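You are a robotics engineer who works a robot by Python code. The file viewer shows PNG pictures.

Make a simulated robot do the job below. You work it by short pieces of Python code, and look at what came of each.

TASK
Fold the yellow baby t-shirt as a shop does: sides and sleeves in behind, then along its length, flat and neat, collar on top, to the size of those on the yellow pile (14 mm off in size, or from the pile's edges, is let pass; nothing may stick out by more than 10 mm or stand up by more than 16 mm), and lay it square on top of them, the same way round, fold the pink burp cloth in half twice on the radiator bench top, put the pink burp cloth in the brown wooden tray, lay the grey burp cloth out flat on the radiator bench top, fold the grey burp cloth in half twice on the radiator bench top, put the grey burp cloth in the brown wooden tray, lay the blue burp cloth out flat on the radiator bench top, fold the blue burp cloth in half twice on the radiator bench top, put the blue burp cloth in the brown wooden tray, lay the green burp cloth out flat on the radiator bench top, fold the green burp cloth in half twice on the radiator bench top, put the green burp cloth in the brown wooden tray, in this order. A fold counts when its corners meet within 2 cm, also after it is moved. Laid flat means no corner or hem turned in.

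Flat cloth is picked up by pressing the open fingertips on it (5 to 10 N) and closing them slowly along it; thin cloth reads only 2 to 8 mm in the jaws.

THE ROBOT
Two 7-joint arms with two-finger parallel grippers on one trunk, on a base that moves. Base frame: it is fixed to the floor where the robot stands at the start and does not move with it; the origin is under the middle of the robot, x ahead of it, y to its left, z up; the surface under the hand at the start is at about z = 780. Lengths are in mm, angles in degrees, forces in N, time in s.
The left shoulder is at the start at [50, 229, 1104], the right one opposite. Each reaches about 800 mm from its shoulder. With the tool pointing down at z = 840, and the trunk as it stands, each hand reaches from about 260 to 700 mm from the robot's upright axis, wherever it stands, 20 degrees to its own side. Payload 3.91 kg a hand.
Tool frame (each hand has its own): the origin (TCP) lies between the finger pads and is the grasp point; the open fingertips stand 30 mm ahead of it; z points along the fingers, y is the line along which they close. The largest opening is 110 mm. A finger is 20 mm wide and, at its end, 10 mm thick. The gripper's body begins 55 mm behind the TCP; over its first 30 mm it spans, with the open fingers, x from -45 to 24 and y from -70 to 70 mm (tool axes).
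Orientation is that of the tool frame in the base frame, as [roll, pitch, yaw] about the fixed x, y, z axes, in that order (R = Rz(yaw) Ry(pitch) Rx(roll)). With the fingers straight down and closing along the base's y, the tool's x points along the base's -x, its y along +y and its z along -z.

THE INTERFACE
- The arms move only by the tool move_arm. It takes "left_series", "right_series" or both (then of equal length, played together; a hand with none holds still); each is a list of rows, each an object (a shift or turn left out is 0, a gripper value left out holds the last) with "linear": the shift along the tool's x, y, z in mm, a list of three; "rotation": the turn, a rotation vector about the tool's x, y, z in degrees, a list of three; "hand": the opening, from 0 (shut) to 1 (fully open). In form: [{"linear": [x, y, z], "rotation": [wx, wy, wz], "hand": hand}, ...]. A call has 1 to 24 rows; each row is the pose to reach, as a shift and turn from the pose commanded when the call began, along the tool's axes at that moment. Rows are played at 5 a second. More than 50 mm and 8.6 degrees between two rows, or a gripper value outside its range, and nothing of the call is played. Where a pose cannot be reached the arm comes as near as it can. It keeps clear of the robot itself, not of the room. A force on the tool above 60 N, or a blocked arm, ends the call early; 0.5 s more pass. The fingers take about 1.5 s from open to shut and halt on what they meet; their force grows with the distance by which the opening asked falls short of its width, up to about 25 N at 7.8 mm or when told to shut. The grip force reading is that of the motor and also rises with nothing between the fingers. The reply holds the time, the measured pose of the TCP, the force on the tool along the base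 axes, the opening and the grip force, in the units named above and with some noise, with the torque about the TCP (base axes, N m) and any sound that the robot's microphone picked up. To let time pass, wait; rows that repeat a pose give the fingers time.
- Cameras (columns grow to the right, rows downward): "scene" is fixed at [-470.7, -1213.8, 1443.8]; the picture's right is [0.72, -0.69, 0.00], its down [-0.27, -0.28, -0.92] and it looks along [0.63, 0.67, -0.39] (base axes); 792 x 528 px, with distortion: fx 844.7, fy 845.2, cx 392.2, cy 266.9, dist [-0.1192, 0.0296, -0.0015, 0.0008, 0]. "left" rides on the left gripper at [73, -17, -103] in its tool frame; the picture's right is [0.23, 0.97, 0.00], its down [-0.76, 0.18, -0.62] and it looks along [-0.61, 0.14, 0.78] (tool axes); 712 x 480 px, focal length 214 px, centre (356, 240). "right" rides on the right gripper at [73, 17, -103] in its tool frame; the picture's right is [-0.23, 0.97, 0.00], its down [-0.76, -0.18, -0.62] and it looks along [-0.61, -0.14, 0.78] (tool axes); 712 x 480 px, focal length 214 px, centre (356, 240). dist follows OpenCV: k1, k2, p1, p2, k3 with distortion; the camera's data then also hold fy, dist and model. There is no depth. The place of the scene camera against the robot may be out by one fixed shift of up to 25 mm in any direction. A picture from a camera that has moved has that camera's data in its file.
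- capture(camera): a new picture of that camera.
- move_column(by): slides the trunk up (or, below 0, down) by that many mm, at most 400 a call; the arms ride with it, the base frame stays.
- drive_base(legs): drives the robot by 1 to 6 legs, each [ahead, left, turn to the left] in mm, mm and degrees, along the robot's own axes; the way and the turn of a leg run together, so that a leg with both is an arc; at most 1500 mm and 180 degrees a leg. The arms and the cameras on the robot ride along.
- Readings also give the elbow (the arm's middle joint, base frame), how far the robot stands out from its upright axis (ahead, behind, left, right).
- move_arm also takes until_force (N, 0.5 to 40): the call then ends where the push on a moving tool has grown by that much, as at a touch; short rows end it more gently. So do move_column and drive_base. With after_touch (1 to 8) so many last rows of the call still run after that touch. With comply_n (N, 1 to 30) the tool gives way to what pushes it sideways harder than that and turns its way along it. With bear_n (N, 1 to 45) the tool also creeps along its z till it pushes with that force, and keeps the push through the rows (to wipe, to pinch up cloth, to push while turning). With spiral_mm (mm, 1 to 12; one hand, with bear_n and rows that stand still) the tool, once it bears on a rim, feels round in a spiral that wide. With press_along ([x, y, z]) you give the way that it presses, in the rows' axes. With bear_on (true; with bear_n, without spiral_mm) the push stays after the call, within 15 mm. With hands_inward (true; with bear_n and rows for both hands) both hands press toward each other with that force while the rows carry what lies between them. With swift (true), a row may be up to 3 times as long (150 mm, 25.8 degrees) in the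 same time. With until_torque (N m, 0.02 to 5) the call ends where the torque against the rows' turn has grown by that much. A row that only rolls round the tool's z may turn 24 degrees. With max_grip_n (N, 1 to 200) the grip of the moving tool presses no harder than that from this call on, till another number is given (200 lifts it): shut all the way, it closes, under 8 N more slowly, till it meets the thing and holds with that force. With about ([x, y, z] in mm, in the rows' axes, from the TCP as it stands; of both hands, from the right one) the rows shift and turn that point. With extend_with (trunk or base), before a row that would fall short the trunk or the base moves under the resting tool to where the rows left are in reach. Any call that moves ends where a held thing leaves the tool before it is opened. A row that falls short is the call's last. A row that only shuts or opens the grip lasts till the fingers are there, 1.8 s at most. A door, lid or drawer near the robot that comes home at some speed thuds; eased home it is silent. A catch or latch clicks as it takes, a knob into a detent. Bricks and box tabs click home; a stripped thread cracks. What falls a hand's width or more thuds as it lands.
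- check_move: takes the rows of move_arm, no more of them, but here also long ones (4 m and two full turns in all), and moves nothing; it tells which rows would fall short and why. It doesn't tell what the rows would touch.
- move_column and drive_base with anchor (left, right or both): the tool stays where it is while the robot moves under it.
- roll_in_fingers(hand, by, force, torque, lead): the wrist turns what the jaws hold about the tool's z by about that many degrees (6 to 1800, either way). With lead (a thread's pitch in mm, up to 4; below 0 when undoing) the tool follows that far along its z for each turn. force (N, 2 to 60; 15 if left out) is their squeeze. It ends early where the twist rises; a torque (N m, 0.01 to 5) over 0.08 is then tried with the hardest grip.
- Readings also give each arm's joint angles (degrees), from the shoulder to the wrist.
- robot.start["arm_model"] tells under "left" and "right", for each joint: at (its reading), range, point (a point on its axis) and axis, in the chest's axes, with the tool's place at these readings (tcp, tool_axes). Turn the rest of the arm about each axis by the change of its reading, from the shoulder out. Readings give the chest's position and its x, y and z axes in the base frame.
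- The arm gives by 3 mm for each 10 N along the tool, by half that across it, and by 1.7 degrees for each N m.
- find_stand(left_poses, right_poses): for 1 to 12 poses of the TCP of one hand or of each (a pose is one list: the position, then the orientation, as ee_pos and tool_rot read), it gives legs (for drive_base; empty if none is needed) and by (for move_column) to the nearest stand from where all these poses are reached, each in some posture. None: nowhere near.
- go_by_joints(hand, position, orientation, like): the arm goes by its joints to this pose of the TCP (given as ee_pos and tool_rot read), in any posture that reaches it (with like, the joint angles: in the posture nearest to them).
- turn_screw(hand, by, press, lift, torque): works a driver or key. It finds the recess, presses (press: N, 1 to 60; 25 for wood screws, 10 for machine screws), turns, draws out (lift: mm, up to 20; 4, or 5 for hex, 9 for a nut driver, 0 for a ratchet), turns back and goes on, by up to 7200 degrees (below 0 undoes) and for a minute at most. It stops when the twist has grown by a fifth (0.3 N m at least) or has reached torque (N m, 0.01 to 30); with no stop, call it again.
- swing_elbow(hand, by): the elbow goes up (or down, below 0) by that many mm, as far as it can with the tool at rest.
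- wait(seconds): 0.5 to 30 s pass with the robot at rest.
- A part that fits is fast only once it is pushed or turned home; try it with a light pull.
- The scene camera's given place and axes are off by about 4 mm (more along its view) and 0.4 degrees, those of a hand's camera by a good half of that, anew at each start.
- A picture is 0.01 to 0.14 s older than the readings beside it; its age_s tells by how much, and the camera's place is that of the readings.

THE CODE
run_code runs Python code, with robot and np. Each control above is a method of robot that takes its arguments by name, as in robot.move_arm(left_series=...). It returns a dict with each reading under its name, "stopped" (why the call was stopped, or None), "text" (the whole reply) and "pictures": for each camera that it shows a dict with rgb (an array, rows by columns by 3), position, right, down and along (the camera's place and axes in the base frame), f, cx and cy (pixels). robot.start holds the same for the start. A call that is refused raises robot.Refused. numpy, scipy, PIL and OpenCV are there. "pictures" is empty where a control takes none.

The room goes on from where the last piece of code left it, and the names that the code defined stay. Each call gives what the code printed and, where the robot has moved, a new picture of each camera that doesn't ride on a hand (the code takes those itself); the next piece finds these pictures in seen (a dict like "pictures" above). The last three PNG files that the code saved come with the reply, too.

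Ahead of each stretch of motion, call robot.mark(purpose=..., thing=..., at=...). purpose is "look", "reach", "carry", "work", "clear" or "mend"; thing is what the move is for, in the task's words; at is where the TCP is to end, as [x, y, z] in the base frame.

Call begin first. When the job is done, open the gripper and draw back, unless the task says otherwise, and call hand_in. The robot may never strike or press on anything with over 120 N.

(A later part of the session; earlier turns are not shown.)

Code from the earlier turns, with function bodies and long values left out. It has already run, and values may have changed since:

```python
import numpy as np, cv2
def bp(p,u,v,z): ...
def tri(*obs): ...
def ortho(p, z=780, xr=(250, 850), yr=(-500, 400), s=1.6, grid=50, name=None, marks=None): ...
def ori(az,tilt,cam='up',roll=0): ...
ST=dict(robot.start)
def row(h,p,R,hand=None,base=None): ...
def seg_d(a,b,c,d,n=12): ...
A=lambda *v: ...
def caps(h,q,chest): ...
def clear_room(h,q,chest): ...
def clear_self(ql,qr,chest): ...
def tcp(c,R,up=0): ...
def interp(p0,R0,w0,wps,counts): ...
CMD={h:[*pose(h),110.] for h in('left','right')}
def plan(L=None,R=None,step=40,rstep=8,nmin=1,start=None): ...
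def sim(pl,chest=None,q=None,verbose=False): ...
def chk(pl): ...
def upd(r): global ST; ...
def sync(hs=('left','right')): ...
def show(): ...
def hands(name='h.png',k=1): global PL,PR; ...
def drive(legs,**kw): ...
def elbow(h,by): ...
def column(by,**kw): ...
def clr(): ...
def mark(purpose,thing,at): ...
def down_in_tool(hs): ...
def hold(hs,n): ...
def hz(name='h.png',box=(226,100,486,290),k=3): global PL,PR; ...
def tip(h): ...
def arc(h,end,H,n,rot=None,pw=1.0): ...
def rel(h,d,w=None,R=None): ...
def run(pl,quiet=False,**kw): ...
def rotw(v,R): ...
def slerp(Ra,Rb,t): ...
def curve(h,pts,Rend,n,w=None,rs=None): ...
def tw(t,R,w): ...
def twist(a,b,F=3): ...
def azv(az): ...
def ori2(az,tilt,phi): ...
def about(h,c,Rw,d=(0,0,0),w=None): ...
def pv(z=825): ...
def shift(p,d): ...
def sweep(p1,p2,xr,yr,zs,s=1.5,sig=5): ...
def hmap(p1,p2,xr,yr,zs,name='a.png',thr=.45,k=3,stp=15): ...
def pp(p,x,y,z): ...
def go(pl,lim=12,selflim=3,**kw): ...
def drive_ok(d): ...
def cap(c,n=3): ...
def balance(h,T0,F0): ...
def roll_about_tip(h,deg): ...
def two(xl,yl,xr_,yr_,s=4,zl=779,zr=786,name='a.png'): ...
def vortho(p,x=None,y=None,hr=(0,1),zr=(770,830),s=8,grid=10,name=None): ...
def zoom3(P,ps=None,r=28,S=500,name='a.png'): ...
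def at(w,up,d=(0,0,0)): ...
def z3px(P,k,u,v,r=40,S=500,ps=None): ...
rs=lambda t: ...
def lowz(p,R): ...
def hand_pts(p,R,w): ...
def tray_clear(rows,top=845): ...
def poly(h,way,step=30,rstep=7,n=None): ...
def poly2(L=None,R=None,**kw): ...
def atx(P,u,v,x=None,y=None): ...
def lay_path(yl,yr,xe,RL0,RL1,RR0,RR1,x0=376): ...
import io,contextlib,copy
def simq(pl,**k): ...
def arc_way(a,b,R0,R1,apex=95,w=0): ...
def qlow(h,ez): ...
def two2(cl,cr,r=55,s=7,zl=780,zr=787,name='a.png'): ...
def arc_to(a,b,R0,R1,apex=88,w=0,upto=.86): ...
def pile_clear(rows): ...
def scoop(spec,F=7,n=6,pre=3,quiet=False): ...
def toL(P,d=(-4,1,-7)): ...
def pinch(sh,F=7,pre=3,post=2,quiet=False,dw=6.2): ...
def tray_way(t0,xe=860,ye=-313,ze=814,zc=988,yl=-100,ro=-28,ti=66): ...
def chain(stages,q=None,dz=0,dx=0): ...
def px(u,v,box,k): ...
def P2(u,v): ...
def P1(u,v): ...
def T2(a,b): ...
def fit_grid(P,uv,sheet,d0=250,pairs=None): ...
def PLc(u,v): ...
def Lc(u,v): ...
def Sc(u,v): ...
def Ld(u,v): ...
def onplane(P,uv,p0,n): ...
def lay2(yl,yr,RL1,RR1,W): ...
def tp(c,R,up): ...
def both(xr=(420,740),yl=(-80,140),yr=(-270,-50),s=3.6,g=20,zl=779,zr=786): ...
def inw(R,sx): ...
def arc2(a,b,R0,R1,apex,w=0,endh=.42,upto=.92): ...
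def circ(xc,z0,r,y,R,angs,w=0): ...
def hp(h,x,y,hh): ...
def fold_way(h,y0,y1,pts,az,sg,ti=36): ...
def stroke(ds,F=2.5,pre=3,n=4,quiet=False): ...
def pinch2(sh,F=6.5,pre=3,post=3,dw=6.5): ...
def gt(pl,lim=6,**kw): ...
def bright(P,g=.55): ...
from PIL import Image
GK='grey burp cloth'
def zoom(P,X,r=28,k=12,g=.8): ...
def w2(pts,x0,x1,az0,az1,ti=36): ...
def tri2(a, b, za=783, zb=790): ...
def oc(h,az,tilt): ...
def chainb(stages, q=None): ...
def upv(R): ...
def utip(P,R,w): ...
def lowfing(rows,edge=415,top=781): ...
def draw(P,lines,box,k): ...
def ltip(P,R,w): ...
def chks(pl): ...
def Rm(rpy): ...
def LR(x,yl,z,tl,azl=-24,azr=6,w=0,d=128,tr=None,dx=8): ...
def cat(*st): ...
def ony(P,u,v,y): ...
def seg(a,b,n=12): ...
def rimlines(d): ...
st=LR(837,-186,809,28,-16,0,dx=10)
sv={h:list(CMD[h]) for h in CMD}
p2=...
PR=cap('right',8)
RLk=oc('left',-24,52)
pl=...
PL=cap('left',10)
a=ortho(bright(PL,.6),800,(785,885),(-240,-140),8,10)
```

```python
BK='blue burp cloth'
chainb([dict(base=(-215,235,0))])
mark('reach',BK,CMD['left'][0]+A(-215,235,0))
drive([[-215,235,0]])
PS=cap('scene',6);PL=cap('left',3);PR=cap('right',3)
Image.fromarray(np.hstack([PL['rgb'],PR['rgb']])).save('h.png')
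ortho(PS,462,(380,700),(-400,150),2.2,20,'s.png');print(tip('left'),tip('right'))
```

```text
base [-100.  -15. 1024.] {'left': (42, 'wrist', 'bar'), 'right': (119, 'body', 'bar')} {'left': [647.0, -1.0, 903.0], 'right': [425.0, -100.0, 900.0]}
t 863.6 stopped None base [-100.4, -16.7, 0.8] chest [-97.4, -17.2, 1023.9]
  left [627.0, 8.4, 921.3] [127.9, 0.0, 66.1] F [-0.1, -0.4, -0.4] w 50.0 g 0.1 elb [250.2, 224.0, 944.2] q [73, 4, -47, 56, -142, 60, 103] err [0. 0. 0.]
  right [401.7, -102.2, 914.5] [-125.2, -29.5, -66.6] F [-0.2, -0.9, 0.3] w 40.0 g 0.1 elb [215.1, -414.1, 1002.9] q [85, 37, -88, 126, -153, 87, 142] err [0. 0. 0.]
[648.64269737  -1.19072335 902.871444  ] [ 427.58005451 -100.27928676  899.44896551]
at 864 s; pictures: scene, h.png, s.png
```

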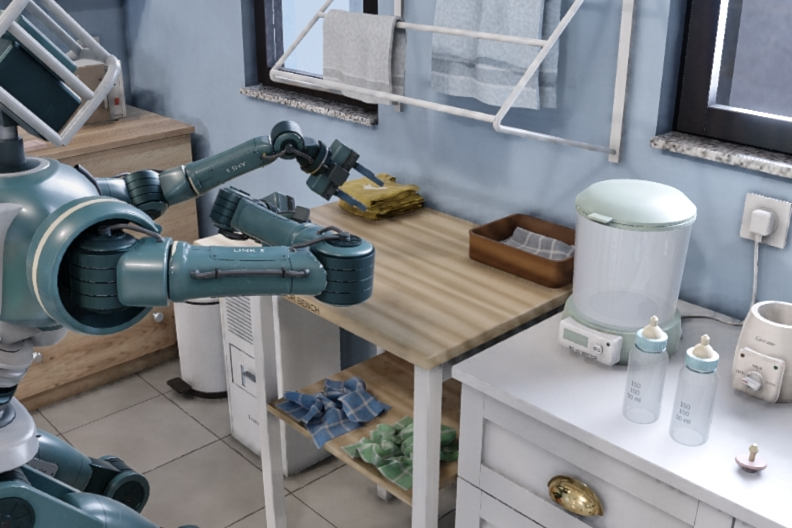

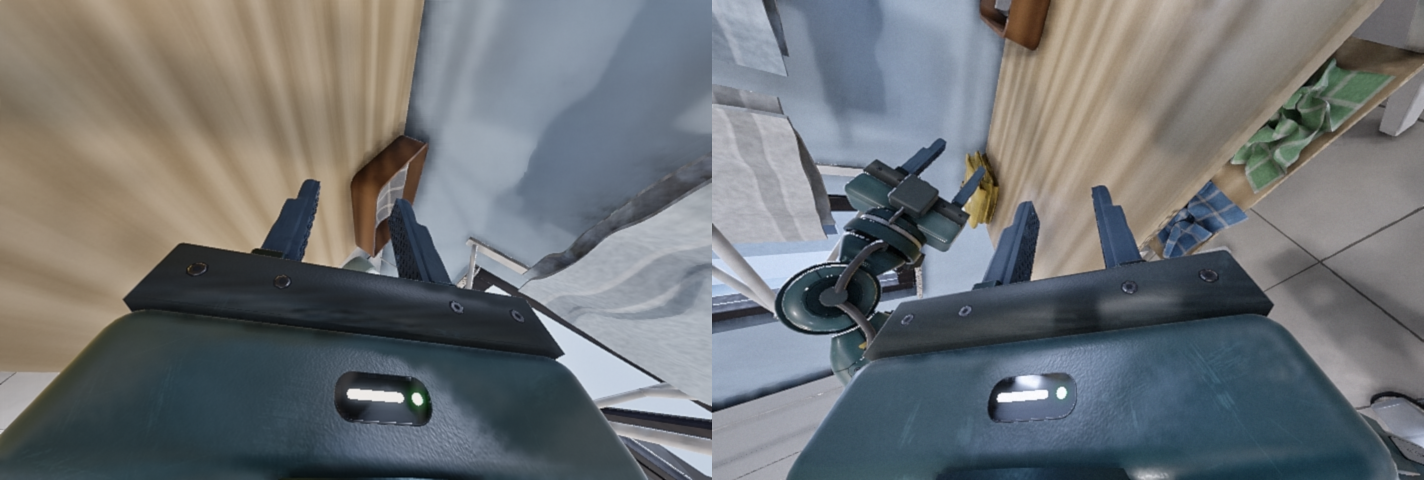

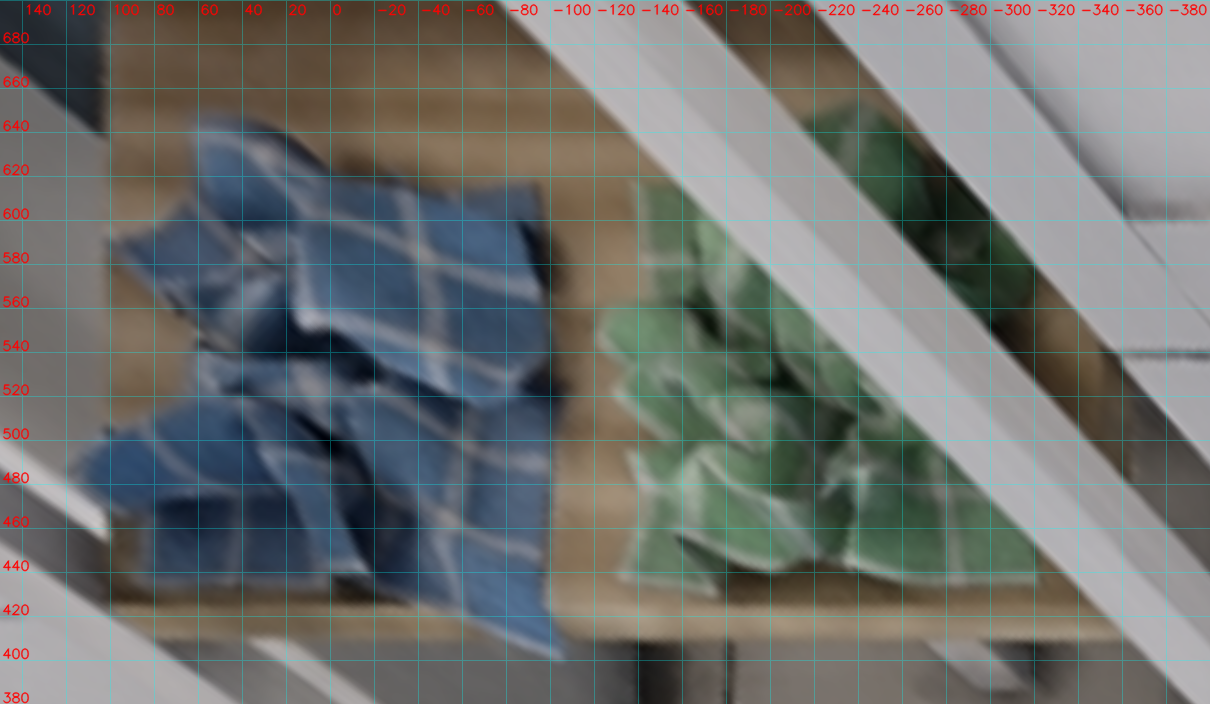

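```python
def benchclr(rows):
    best=(1e9,)
    boxes={'top':(412,960,-385,337,752,783),'shelf':(422,960,-370,102,440,461),'legL':(422,470,102,148,0,760),'legR':(422,470,-388,-345,0,760),'heater':(440,960,148,340,0,740),'cab':(430,960,-1200,-405,0,790)}
    for i,(p,R,w) in enumerate(rows):
        P=np.vstack([hand_pts(p,R,w),p+np.array([(x,y,z) for x in(50,100) for y in(-42,42) for z in(-80,-130)],float)@R.T])
        for k,(x0,x1,y0,y1,z0,z1) in boxes.items():
            d=np.linalg.norm(np.maximum(0,np.maximum(A(x0,y0,z0)-P,P-A(x1,y1,z1))),axis=1).min();best=min(best,(round(float(d),1),k,i))
    return best
def trial(L,R,step=40):
    pl=poly2(L=L,R=R,step=step);w,q=simq(pl)
    print(len(pl['left']),{k:(v[:3] if isinstance(v,tuple) else float(v)) for k,v in w.items()},{h:q[h].round().astype(int).tolist() for h in pl},[benchclr(pl[h]) for h in pl])
    b=io.StringIO()
    with contextlib.redirect_stdout(b): chk(pl)
    print('   ',b.getvalue().strip()[:420]);return pl
for azl,azr,tl in ((-20,20,70),(-30,30,70),(-10,10,60)):
    trial([(A(480,60,865),oc('left',-25,55),50),(A(375,85,800),oc('left',azl,40),50),(A(365,85,650),oc('left',azl,50),50),(A(385,80,500),oc('left',azl,tl),50)],
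          [(A(395,-105,865),ori(10,52,'up',70),45),(A(375,-105,800),oc('right',azr,40),50),(A(365,-100,650),oc('right',azr,50),50),(A(385,-92,505),oc('right',azr,tl),50)])
```

```text
16 {'left': (94, 'body', 'bar'), 'lefterr': 29.9, 'right': (250, 'body', 'bar'), 'righterr': 38.4, 'self': (81, 'elbow', 'elbow')} {'left': [-8, -15, 10, 74, -96, 24, -19], 'right': [-9, -16, 6, 74, -95, 20, -19]} [(17.4, 'top', 9), (14.7, 'top', 7)]
    check: left hand would fall short: row 11, 12, 13, 14, 15, 16 (row 11: joint 5 at its end (1 is at the shoulder); short by 18.0 mm and 1.0 degrees; another posture of the arm reaches the last pose; with extend_with the robot looks for a place from which the rows are in reach)
right hand would fall short: row 10, 11, 12, 13, 14, 15, 16 (row 10: joint 5, 7 at its end (1 is at the shoulder); short by 24.0 mm and 2.0 deg
16 {'left': (94, 'body', 'bar'), 'lefterr': 0.0, 'right': (250, 'body', 'bar'), 'righterr': 2.2, 'self': (121, 'wrist', 'body')} {'left': [2, 20, -37, 72, -164, -7, 93], 'right': [2, 17, -37, 73, -154, -5, 80]} [(17.7, 'top', 9), (14.8, 'top', 7)]
    check: right hand would fall short: row 11, 12, 13 (row 11: joint 5 at its end (1 is at the shoulder); short by 17.0 mm and 1.0 degrees; another posture of the arm reaches the last pose; with extend_with the robot looks for a place from which the rows are in reach)
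16 {'left': (94, 'body', 'bar'), 'lefterr': 135.7, 'right': (251, 'body', 'bar'), 'righterr': 134.2, 'self': (89, 'body', 'body')} {'left': [55, 28, -103, 82, -164, 44, 172], 'right': [55, 24, -102, 82, -164, 46, 172]} [(18.0, 'top', 9), (16.0, 'top', 7)]
    check: left hand would fall short: row 11, 12, 13, 14, 15, 16 (row 11: joint 5, 7 at its end (1 is at the shoulder); short by 28.0 mm and 2.0 degrees; another posture of the arm reaches the last pose; with extend_with the robot looks for a place from which the rows are in reach)
right hand would fall short: row 10, 11, 12, 13, 14, 15, 16 (row 10: joint 5, 7 at its end (1 is at the shoulder); short by 24.0 mm and 2.0
at 864 s; pictures: scene
```

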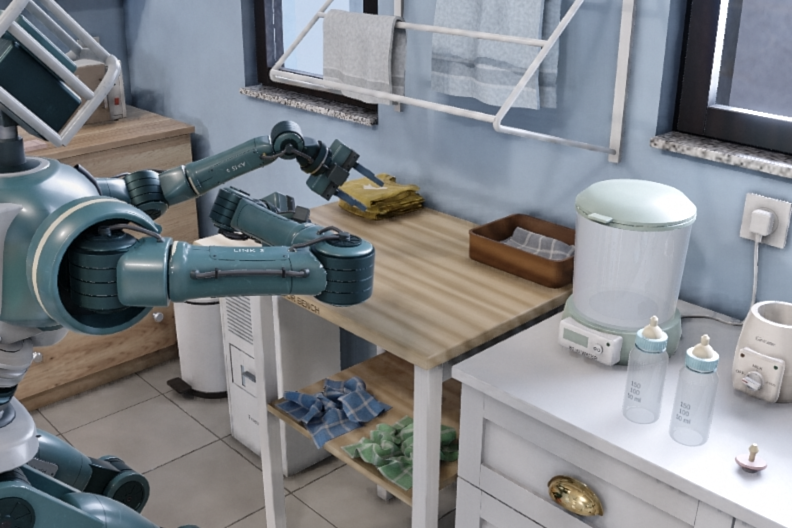

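```python
for az,tl in ((35,68),(40,70),(45,72)):
    trial([(A(480,60,865),oc('left',-28,55),50),(A(375,85,800),oc('left',-az,45),50),(A(365,85,650),oc('left',-az,55),50),(A(385,85,500),oc('left',-az,tl),50),(A(447,68,440),oc('left',-az,tl),50)],
          [(A(395,-105,865),ori(18,52,'up',70),45),(A(375,-105,800),oc('right',az,45),50),(A(365,-100,650),oc('right',az,55),50),(A(385,-95,505),oc('right',az,tl),50),(A(432,-75,447),oc('right',az,tl),50)])
```

```text
18 {'left': (94, 'body', 'bar'), 'lefterr': 0.0, 'right': (249, 'body', 'bar'), 'righterr': 0.0, 'self': (111, 'fing', 'fing')} {'left': [26, 10, -59, 30, -164, -26, 108], 'right': [21, 11, -54, 40, -164, -20, 102]} [(2.2, 'shelf', 17), (9.2, 'shelf', 17)]
    check: every row is in reach
18 {'left': (94, 'body', 'bar'), 'lefterr': 0.0, 'right': (250, 'body', 'bar'), 'righterr': 0.0, 'self': (112, 'fing', 'fing')} {'left': [31, 6, -69, 16, -164, -38, 115], 'right': [25, 11, -63, 33, -164, -28, 109]} [(0.0, 'heater', 17), (9.5, 'shelf', 17)]
    check: every row is in reach
18 {'left': (94, 'body', 'bar'), 'lefterr': 9.1, 'right': (251, 'body', 'bar'), 'righterr': 0.0, 'self': (113, 'fing', 'fing')} {'left': [34, 4, -87, 8, -152, -47, 118], 'right': [30, 7, -72, 20, -164, -40, 115]} [(0.0, 'heater', 17), (2.4, 'shelf', 17)]
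    check: left hand would fall short: row 18 (row 18: the arm is stretched; short by 12.0 mm and 0.0 degrees; the last pose is in reach with the trunk moved by -100.0 mm; with extend_with the robot looks for a place from which the rows are in reach)
at 864 s; pictures: scene
```

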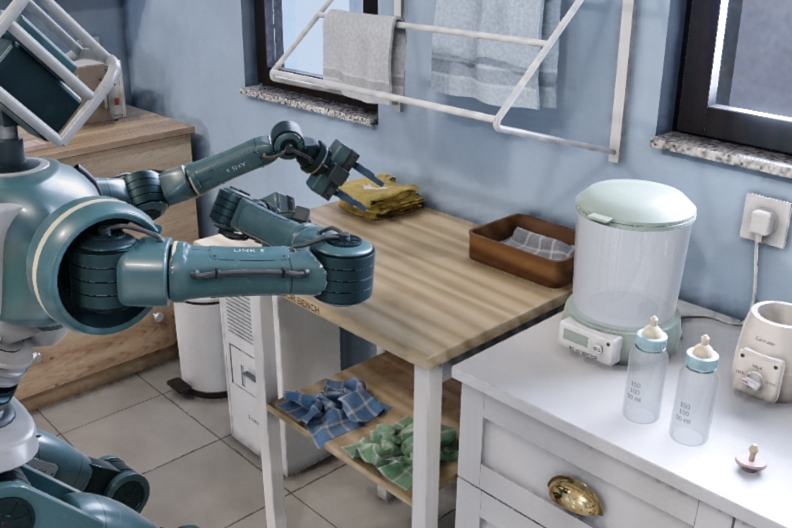

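```python
az,tl=35,68
RLb,RRb=oc('left',-az,tl),oc('right',az,tl)
pl=trial([(A(480,60,865),oc('left',-28,55),50),(A(368,88,800),oc('left',-az,45),50),(A(360,88,650),oc('left',-az,55),50),(A(392,92,490),RLb,50)],
          [(A(392,-105,865),ori(18,52,'up',70),45),(A(368,-105,800),oc('right',az,45),50),(A(360,-102,650),oc('right',az,55),50),(A(385,-100,492),RRb,50)])
mark('reach',BK,pl['left'][-1][0])
go(pl,selflim=20)
PL=cap('left',6);PR=cap('right',6);PS=cap('scene',4)
Image.fromarray(np.hstack([bright(PL,.8)['rgb'],bright(PR,.8)['rgb']])).save('h.png');print(PL['position'],PR['position'])
```

```text
16 {'left': (94, 'body', 'bar'), 'lefterr': 0.0, 'right': (250, 'body', 'bar'), 'righterr': 0.0, 'self': (125, 'wrist', 'body')} {'left': [9, 26, -48, 68, -164, -10, 102], 'right': [7, 23, -45, 70, -164, -7, 98]} [(16.4, 'legL', 15), (24.5, 'top', 7)]
    check: every row is in reach
{'left': (94, 'body', 'bar'), 'right': (250, 'body', 'bar'), 'self': (125, 'wrist', 'body')}
  reply: ['stops so far: 1']
t 868.4 stopped None base [-100.7, -16.5, 0.8] chest [-97.8, -16.7, 1023.9]
  left [369.2, 107.8, 501.8] [111.9, 0.1, 55.2] F [0.3, -0.3, -0.2] w 50.0 g 0.0 elb [25.0, 344.0, 752.0] q [14, 28, -56, 68, -139, -12, 82] err [-0.  -0.2  0.6]
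  right [362.2, -116.3, 503.3] [-112.1, 0.0, -55.1] F [-0.8, -0.7, 0.2] w 50.0 g 0.1 elb [14.9, -363.1, 742.8] q [9, 25, -51, 71, -136, -9, 74] err [-0.  -0.3  0.1]
[(575, 'upper', 'lstrut'), (445, 'cam', 'steril')] (159, 'fing', 'fing')
[325.863   225.16525 525.49325] [ 319.69936 -234.263    523.97132]
at 868 s; pictures: scene, h.png
```

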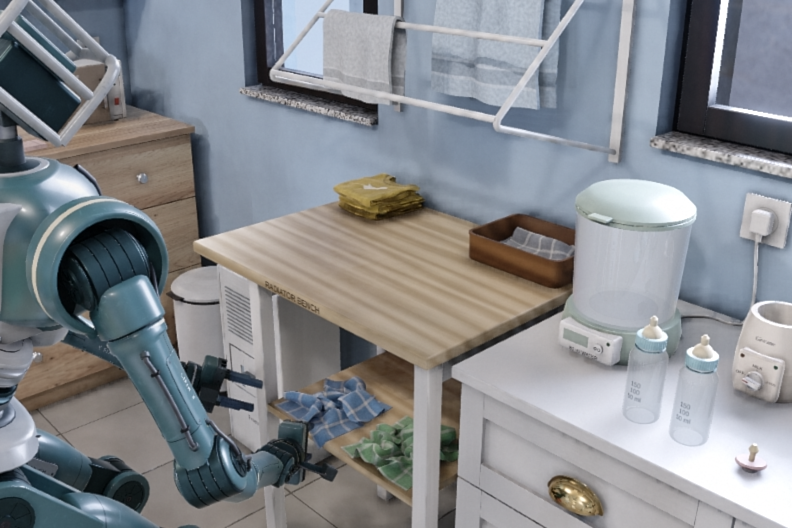

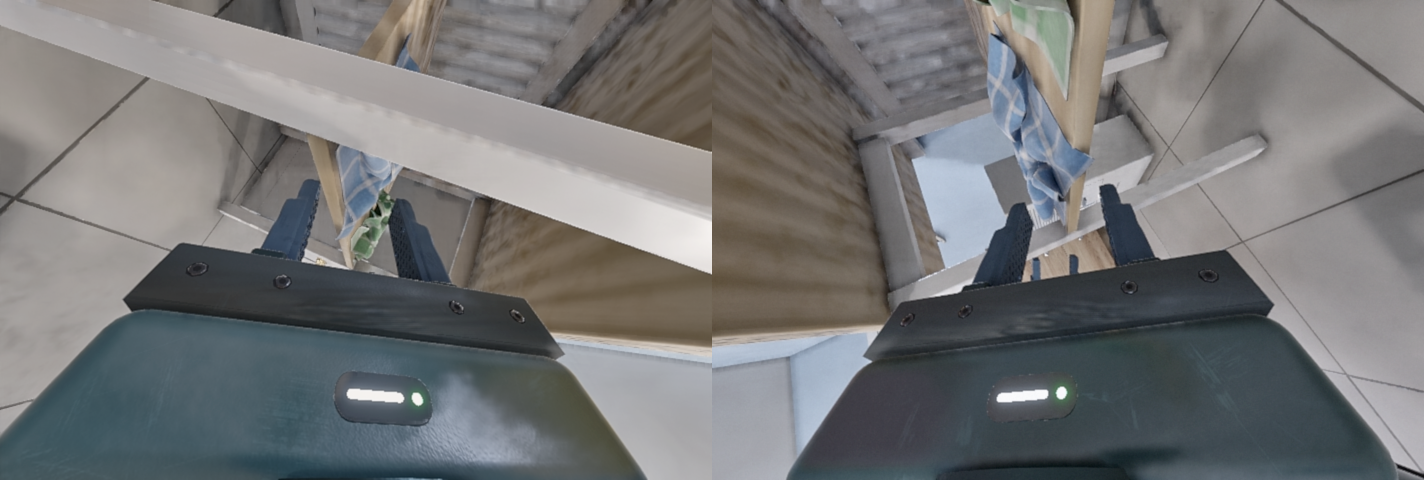

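```python
def gcrop(P,box,k,g=.8,step=10):
    im=cv2.resize(bright(P,g)['rgb'][box[1]:box[3],box[0]:box[2]],None,fx=k,fy=k,interpolation=cv2.INTER_CUBIC)
    for u in range((box[0]//step+1)*step,box[2],step):
        x=int((u+.5-box[0])*k);cv2.line(im,(x,0),(x,8),(255,0,0),1);cv2.putText(im,str(u),(x+2,20),0,.38,(255,0,0),1,cv2.LINE_AA)
    for v in range((box[1]//step+1)*step,box[3],step):
        y=int((v+.5-box[1])*k);cv2.line(im,(0,y),(8,y),(255,0,0),1);cv2.putText(im,str(v),(10,y+4),0,.38,(255,0,0),1,cv2.LINE_AA)
    return im
a=gcrop(PL,(295,120,405,270),6.4);b=gcrop(PR,(300,95,410,245),6.4)
Image.fromarray(np.hstack([a,b])).save('z.png')
Image.fromarray(gcrop(PS,(255,365,365,465),10)).save('s.png')
```

```text
at 868 s; pictures: z.png, s.png
```

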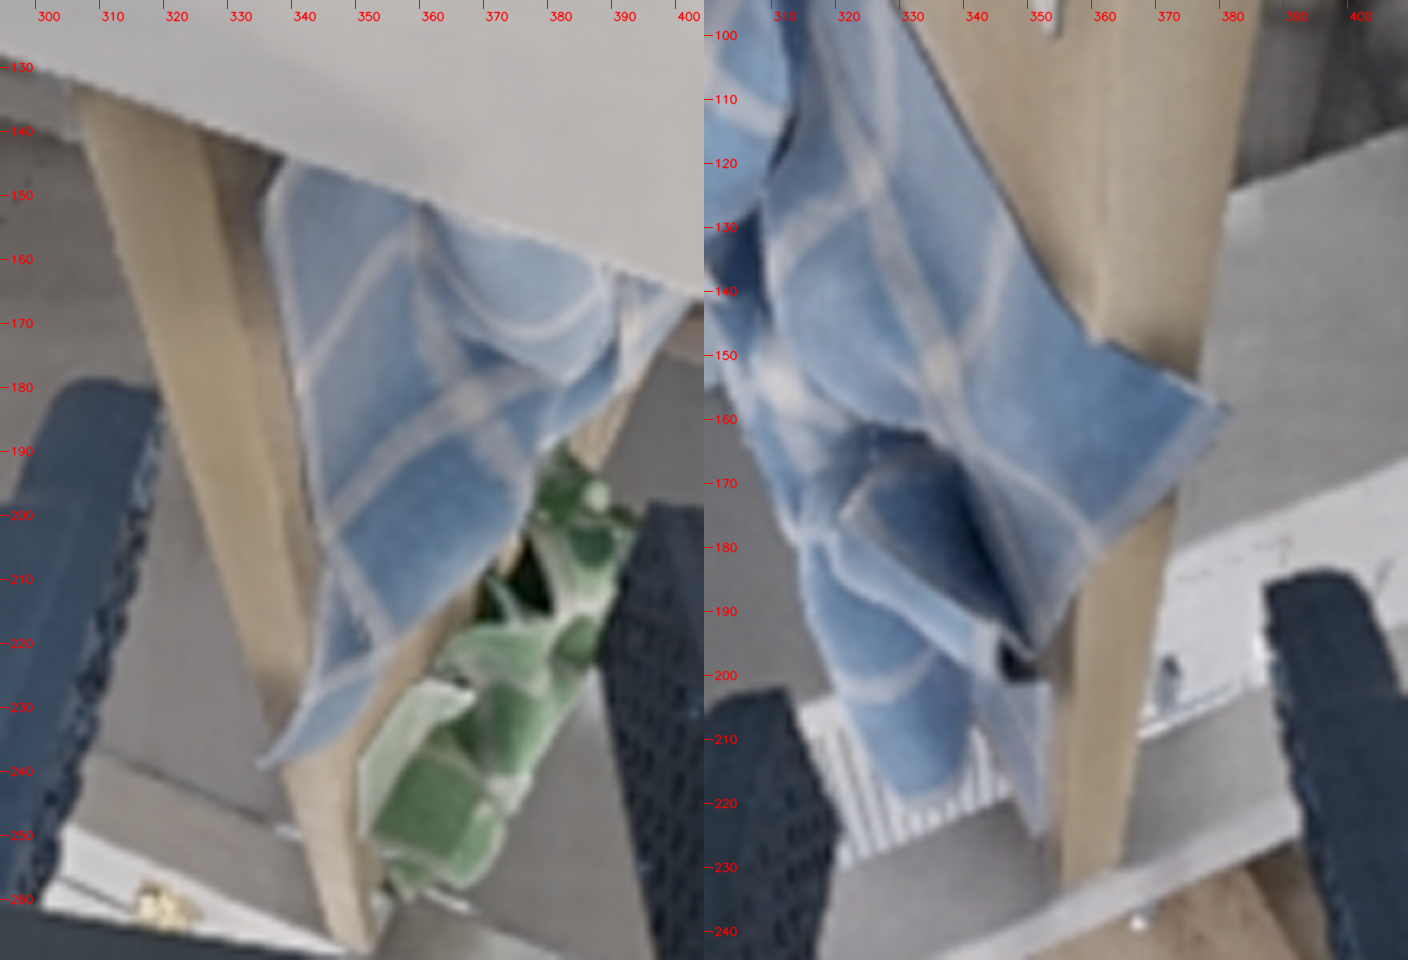

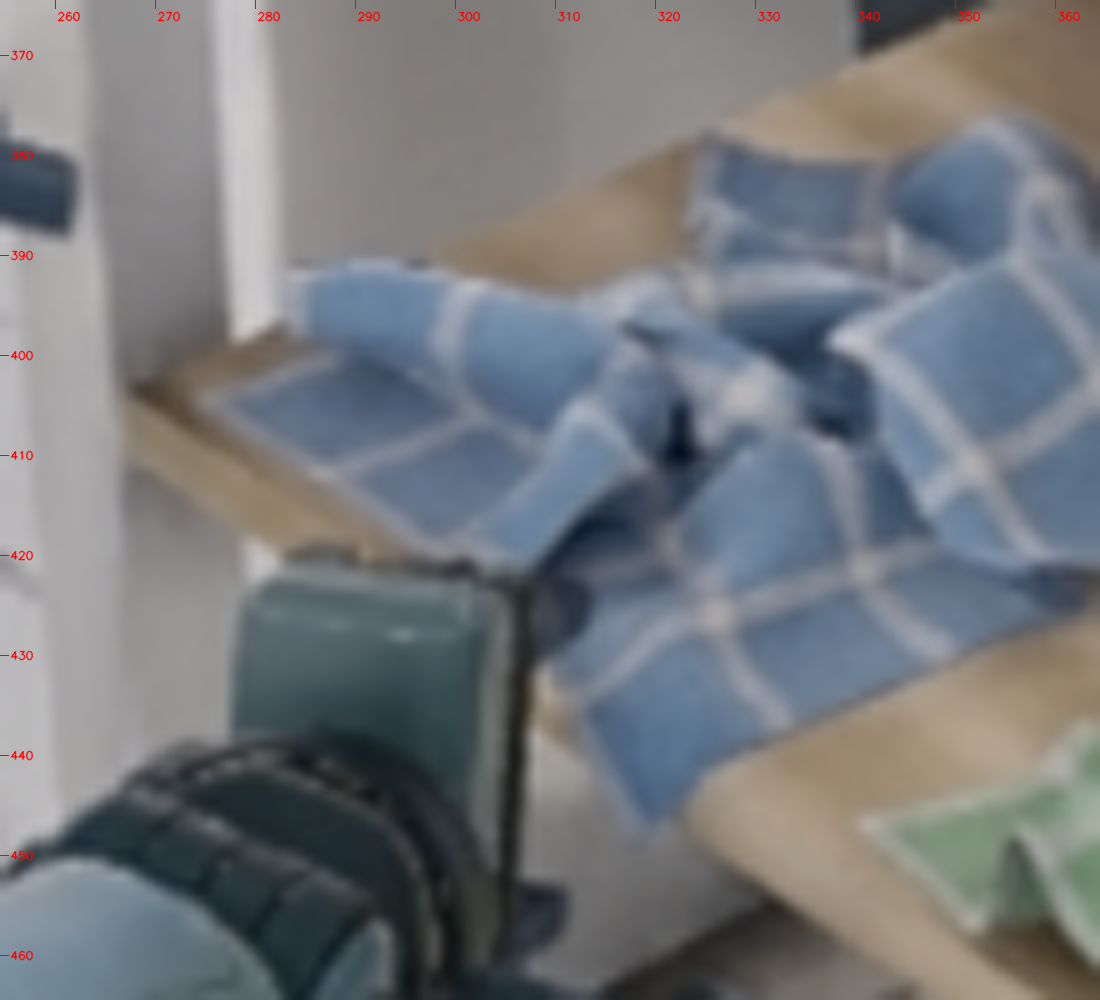

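```python
import inspect
print(tri((PL,335,151),(PR,352,225),(PS,274,404.5)))
print(tri((PL,335,239.5),(PR,382,158.5),(PS,319,448.5)))
Image.fromarray(np.hstack([bright(PL,.7)['rgb'],bright(PR,.7)['rgb']])).save('a.png')
Image.fromarray(bright(PS,.8)['rgb']).resize((1584,1056),Image.BICUBIC).save('b.png')
show()
```

```text
(array([436.4,  86.6, 459.6]), [8.0, 8.9, 3.8])
(array([414.8, -90.4, 445.9]), [5.9, 5.5, 0.9])
t 868.4 stopped None base [-100.7, -16.5, 0.8] chest [-97.8, -16.7, 1023.9]
  left [369.2, 107.8, 501.8] [111.9, 0.1, 55.2] F [0.3, -0.3, -0.2] w 50.0 g 0.0 elb [25.0, 344.0, 752.0] q [14, 28, -56, 68, -139, -12, 82] err [-0.  -0.2  0.6]
  right [362.2, -116.3, 503.3] [-112.1, 0.0, -55.1] F [-0.8, -0.7, 0.2] w 50.0 g 0.1 elb [14.9, -363.1, 742.8] q [9, 25, -51, 71, -136, -9, 74] err [-0.  -0.3  0.1]
at 868 s; pictures: a.png, b.png
```

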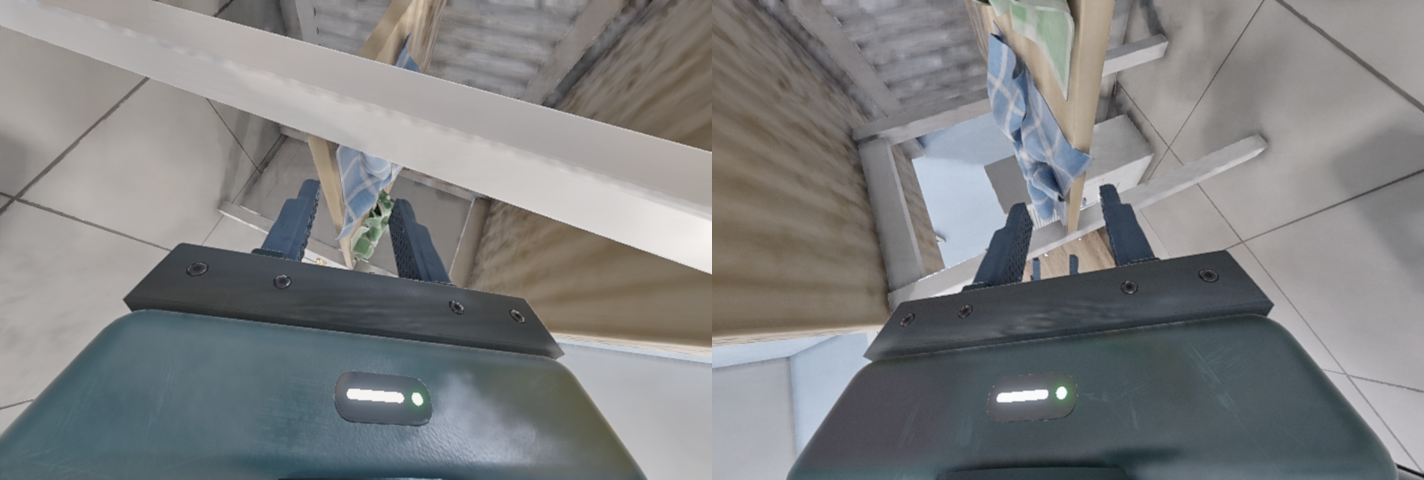

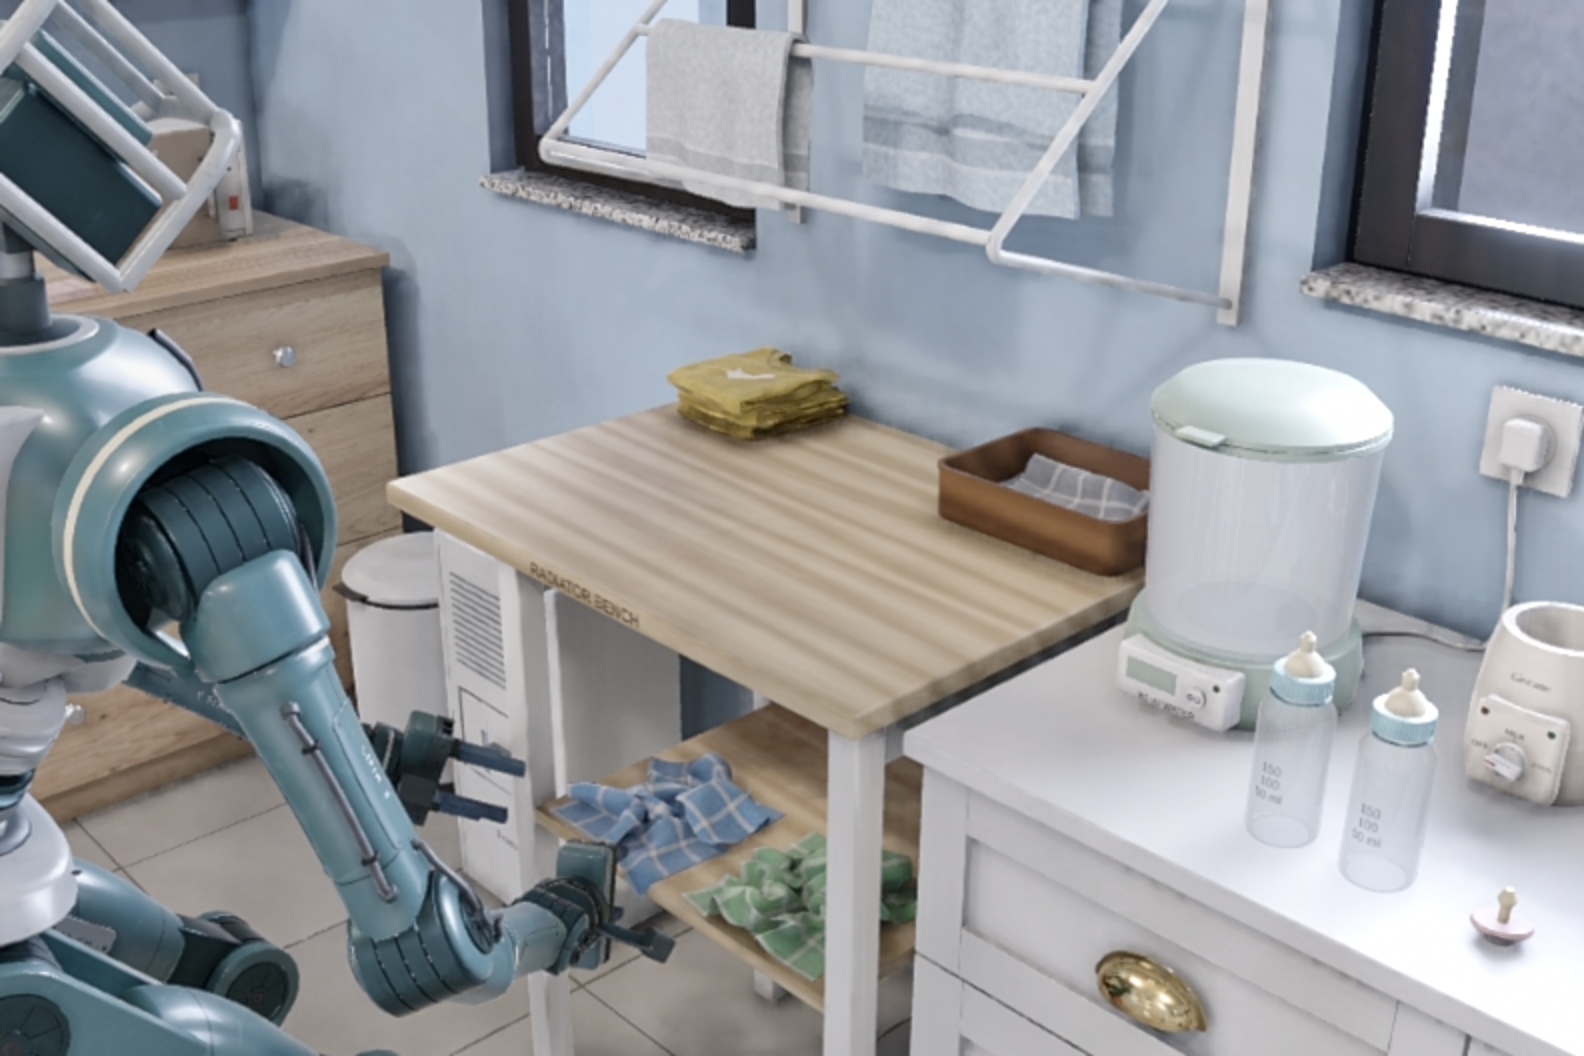

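```python
Image.fromarray(gcrop(PS,(255,365,405,460),10,.8)).save('a.png')
Image.fromarray(np.hstack([gcrop(PL,(295,120,415,280),6,.8),gcrop(PR,(270,20,410,240),4,.8)[:960].repeat(1,0) if False else np.pad(gcrop(PR,(270,20,410,240),4,.8),((0,80),(0,0),(0,0)))])).save('b.png')
for P,pts in((PL,[(326,140),(339,215)]),(PR,[(361,148),(355,230)])):
    for z in(455,460,465):
        print(z,[bp(P,u,v,z).round(1) for u,v in pts])
print(PL['position'],PR['position'])
```

```text
455 [array([420.2, 108.4, 455. ]), array([416.7,  -2.8, 455. ])]
460 [array([413.5, 116.7, 460. ]), array([410.3,  13.4, 460. ])]
465 [array([406.8, 125. , 465. ]), array([403.8,  29.5, 465. ])]
455 [array([446.1, -78.1, 455. ]), array([450.1, 130. , 455. ])]
460 [array([437. , -89.4, 460. ]), array([440.7, 103.6, 460. ])]
465 [array([ 427.8, -100.8,  465. ]), array([431.2,  77.2, 465. ])]
[325.863   225.16525 525.49325] [ 319.69936 -234.263    523.97132]
at 868 s; pictures: a.png, b.png
```

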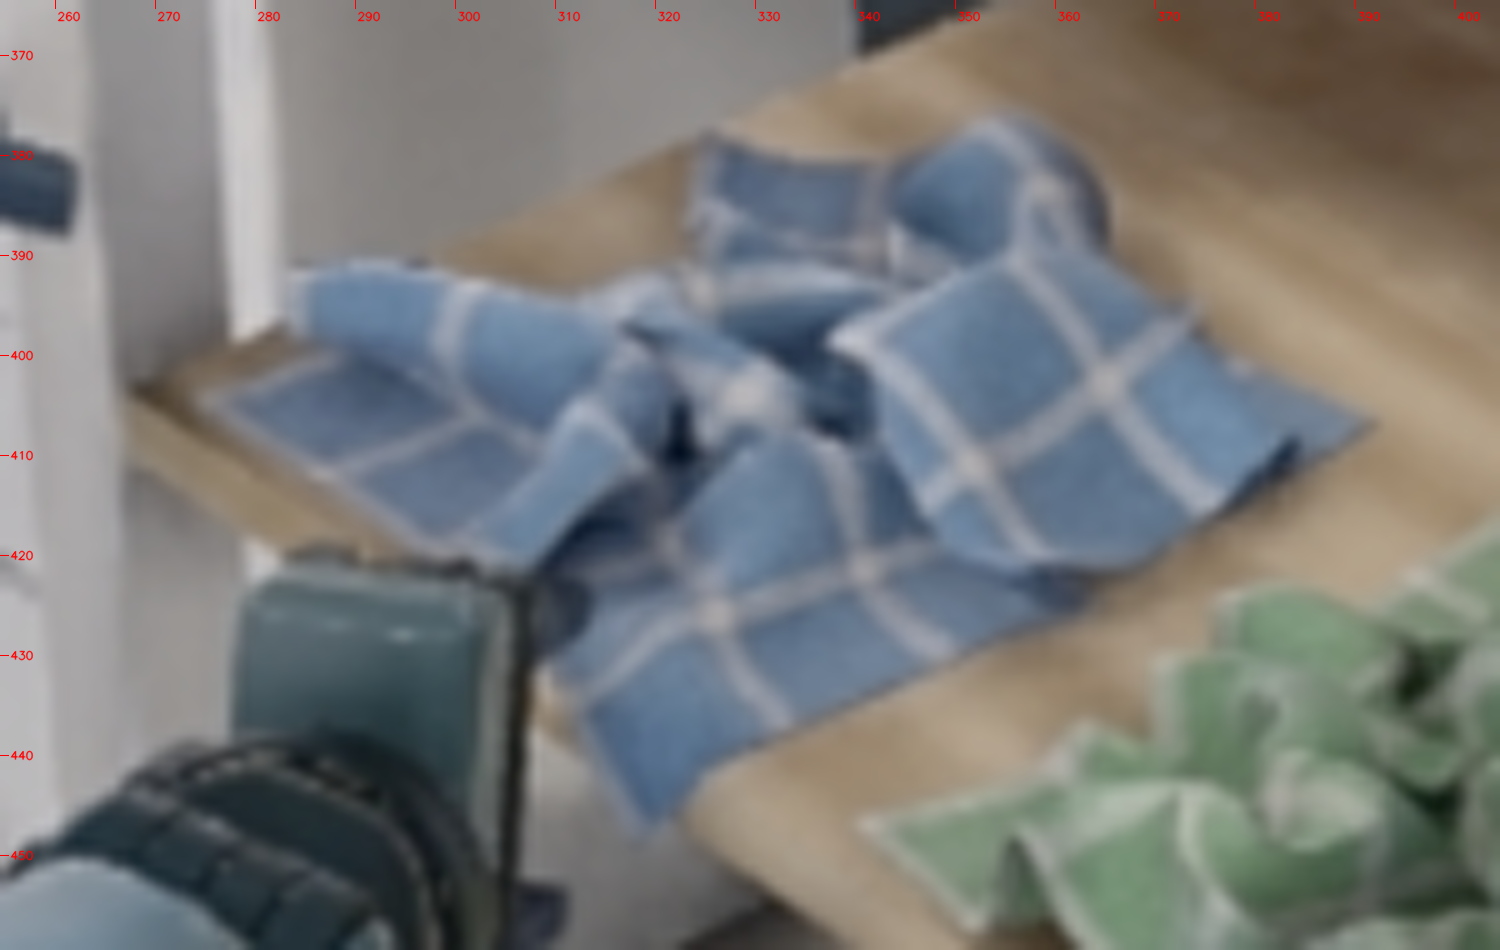

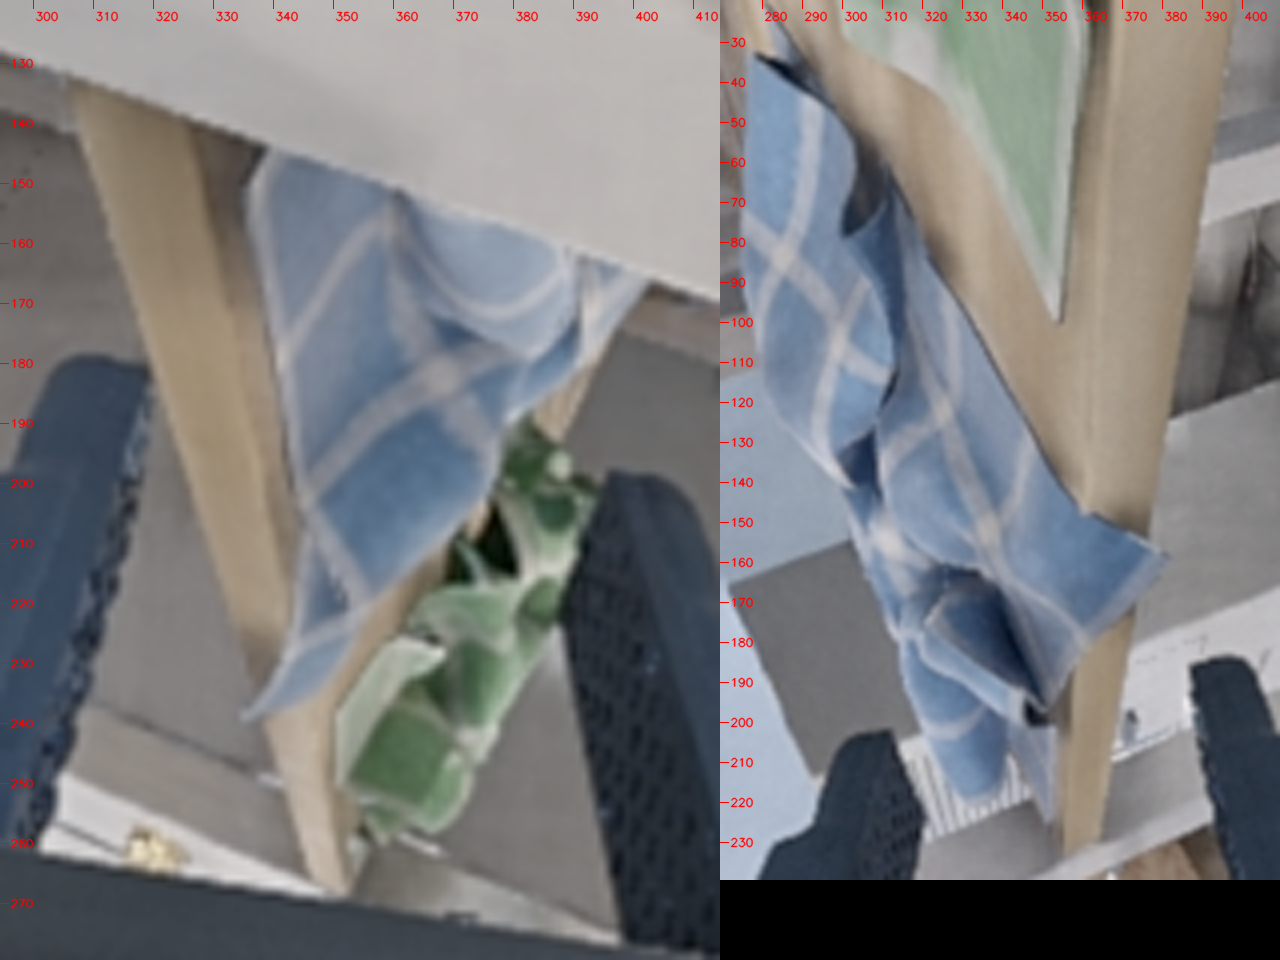

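```python
print('L corner L+S',tri((PL,335,151),(PS,274,404.5)),'R+S',tri((PR,352,225),(PS,274,404.5)))
print('R corner L+S',tri((PL,335,239.5),(PS,319,448.5)),'R+S',tri((PR,382,158.5),(PS,319,448.5)))
print('cross R',tri((PR,361,148),(PS,324,442.5)))
for n,(u,v) in dict(shelfcorner=(267,403.5),cornerL=(274,404.5),s1=(287,412),s2=(298,419),x1=(301,406),crossR=(324,442.5),r1=(333,437),r2=(349,430),rx=(326,426),n1=(312,434),farR=(392,407),farL=(325,378),gL=(340,447)).items(): print(n,bp(PS,u,v,460).round(0))
Lw=[(utip((440,72,478),RLb,50),RLb,50),(utip((463,57,466),RLb,50),RLb,50)]
Rw=[(utip((425,-86,486),RRb,50),RRb,50),(utip((446,-72,474),RRb,50),RRb,50)]
pl=trial(Lw,Rw,step=25)
print(benchclr(pl['left'][:-1]))
for h in pl:
    p,R,w=pl[h][-1];P=hand_pts(p,R,w)
    print(h,'leg',np.linalg.norm(np.maximum(0,np.maximum(A(422,102,0)-P,P-A(470,148,760))),axis=1).min())
```

```text
L corner L+S (array([431.8,  89.2, 457.9]), [4.0, 4.0]) R+S (array([441.4,  91.8, 460.8]), [5.4, 5.4])
R corner L+S (array([413. , -89.1, 443.9]), [3.2, 3.2]) R+S (array([411.2, -98.1, 453.5]), [2.3, 2.3])
cross R (array([ 417.8, -108.1,  469.3]), [3.1, 3.1])
shelfcorner [426. 105. 460.]
cornerL [435.  91. 460.]
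s1 [438.  47. 460.]
s2 [438.   9. 460.]
x1 [475.  46. 460.]
crossR [424. -95. 460.]
r1 [450. -93. 460.]
r2 [491. -96. 460.]
rx [465. -52. 460.]
n1 [425. -55. 460.]
farR [618. -92. 460.]
farL [590. 104. 460.]
gL [ 438. -130.  460.]
4 {'left': (522, 'elbow', 'lstrut'), 'lefterr': 0.0, 'right': (444, 'cam', 'steril'), 'righterr': 0.0, 'self': (108, 'fing', 'fing')} {'left': [30, 10, -74, 27, -145, -28, 103], 'right': [26, 13, -69, 40, -139, -22, 92]} [(0.0, 'heater', 3), (4.5, 'shelf', 2)]
    check: every row is in reach
(2.1, 'shelf', 1)
left leg 0.0
right leg 163.65982440825906
at 868 s; pictures: scene
```

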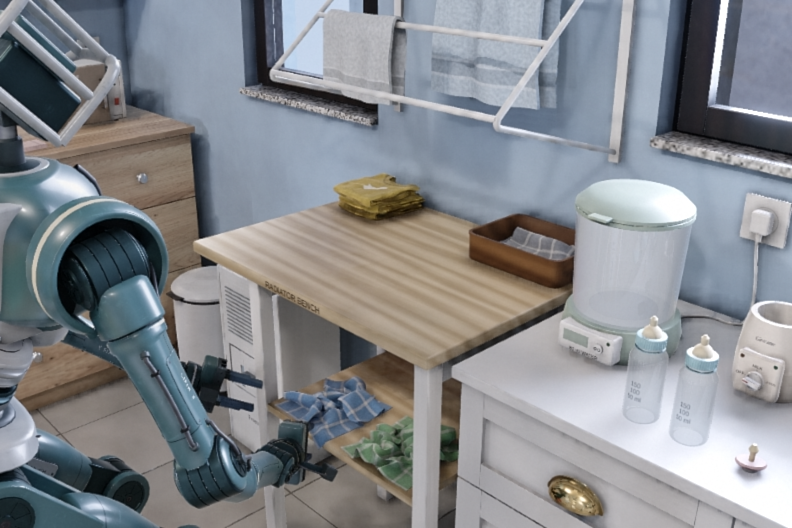

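```python
print([l for l in ST['text'].split('\n') if 'trunk' in l or 'allow' in l] if 'text' in ST else list(ST))
def boxd(P,b): return float(np.linalg.norm(np.maximum(0,np.maximum(A(b[0],b[2],b[4])-P,P-A(b[1],b[3],b[5]))),axis=1).min().round(1))
def allpts(p,R,w): return np.vstack([hand_pts(p,R,w),p+np.array([(x,y,z) for x in(50,75,100) for y in(-42,0,42) for z in(-80,-130)],float)@R.T])
LEGL=(422,470,102,148,0,760);HEAT=(440,960,148,340,0,740);LEGR=(422,470,-388,-345,0,760);SHELF=(424,960,-370,102,442,460)
for az in(-35,-30,-25,-20):
  for tl in(60,68,75):
    R=oc('left',az,tl);t=utip((462,57,462),R,50);p=t-30*R[:,2];P=allpts(p,R,50)
    pl=poly2(L=[(t,R,50)],step=30);w,q=simq(pl)
    b=io.StringIO()
    with contextlib.redirect_stdout(b): chk(pl)
    print(az,tl,'leg',boxd(P,LEGL),'heat',boxd(P,HEAT),q['left'].round().astype(int).tolist(),b.getvalue().strip()[:90])
```

```text
["left joints allow a turn about the tool's z of: [270.0, -110.0]", "right joints allow a turn about the tool's z of: [120.0, -270.0]", 'trunk travel left (down, up): [-244.0, 259.0]']
-35 60 leg 0.0 heat 0.0 [30, 15, -73, 40, -139, -13, 97] check: every row is in reach
-35 68 leg 0.0 heat 0.0 [31, 8, -75, 24, -146, -30, 104] check: every row is in reach
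-35 75 leg 3.9 heat 4.1 [31, 1, -77, 8, -146, -44, 108] check: left hand would fall short: row 3 (row 3: the arm is stretched; short by 13.0 mm an
-30 60 leg 0.0 heat 3.1 [24, 13, -58, 43, -138, -8, 84] check: every row is in reach
-30 68 leg 1.7 heat 10.8 [27, 8, -66, 29, -142, -26, 94] check: every row is in reach
-30 75 leg 9.0 heat 16.2 [30, -1, -72, 8, -143, -43, 102] check: left hand would fall short: row 3 (row 3: the arm is stretched; short by 9.0 mm and
-25 60 leg 0.7 heat 14.4 [18, 8, -42, 45, -141, -5, 73] check: every row is in reach
-25 68 leg 6.0 heat 22.4 [23, 7, -56, 32, -139, -23, 84] check: every row is in reach
-25 75 leg 13.7 heat 28.0 [29, -2, -66, 8, -140, -42, 96] check: left hand would fall short: row 3 (row 3: the arm is stretched; short by 6.0 mm and
-20 60 leg 5.0 heat 25.3 [14, 1, -27, 46, -146, -2, 66] check: every row is in reach
-20 68 leg 10.1 heat 33.7 [20, 4, -46, 33, -138, -21, 75] check: every row is in reach
-20 75 leg 18.0 heat 39.5 [28, -4, -62, 8, -136, -41, 90] check: left hand would fall short: row 3 (row 3: the arm is stretched; short by 5.0 mm and
at 868 s; pictures: scene
```

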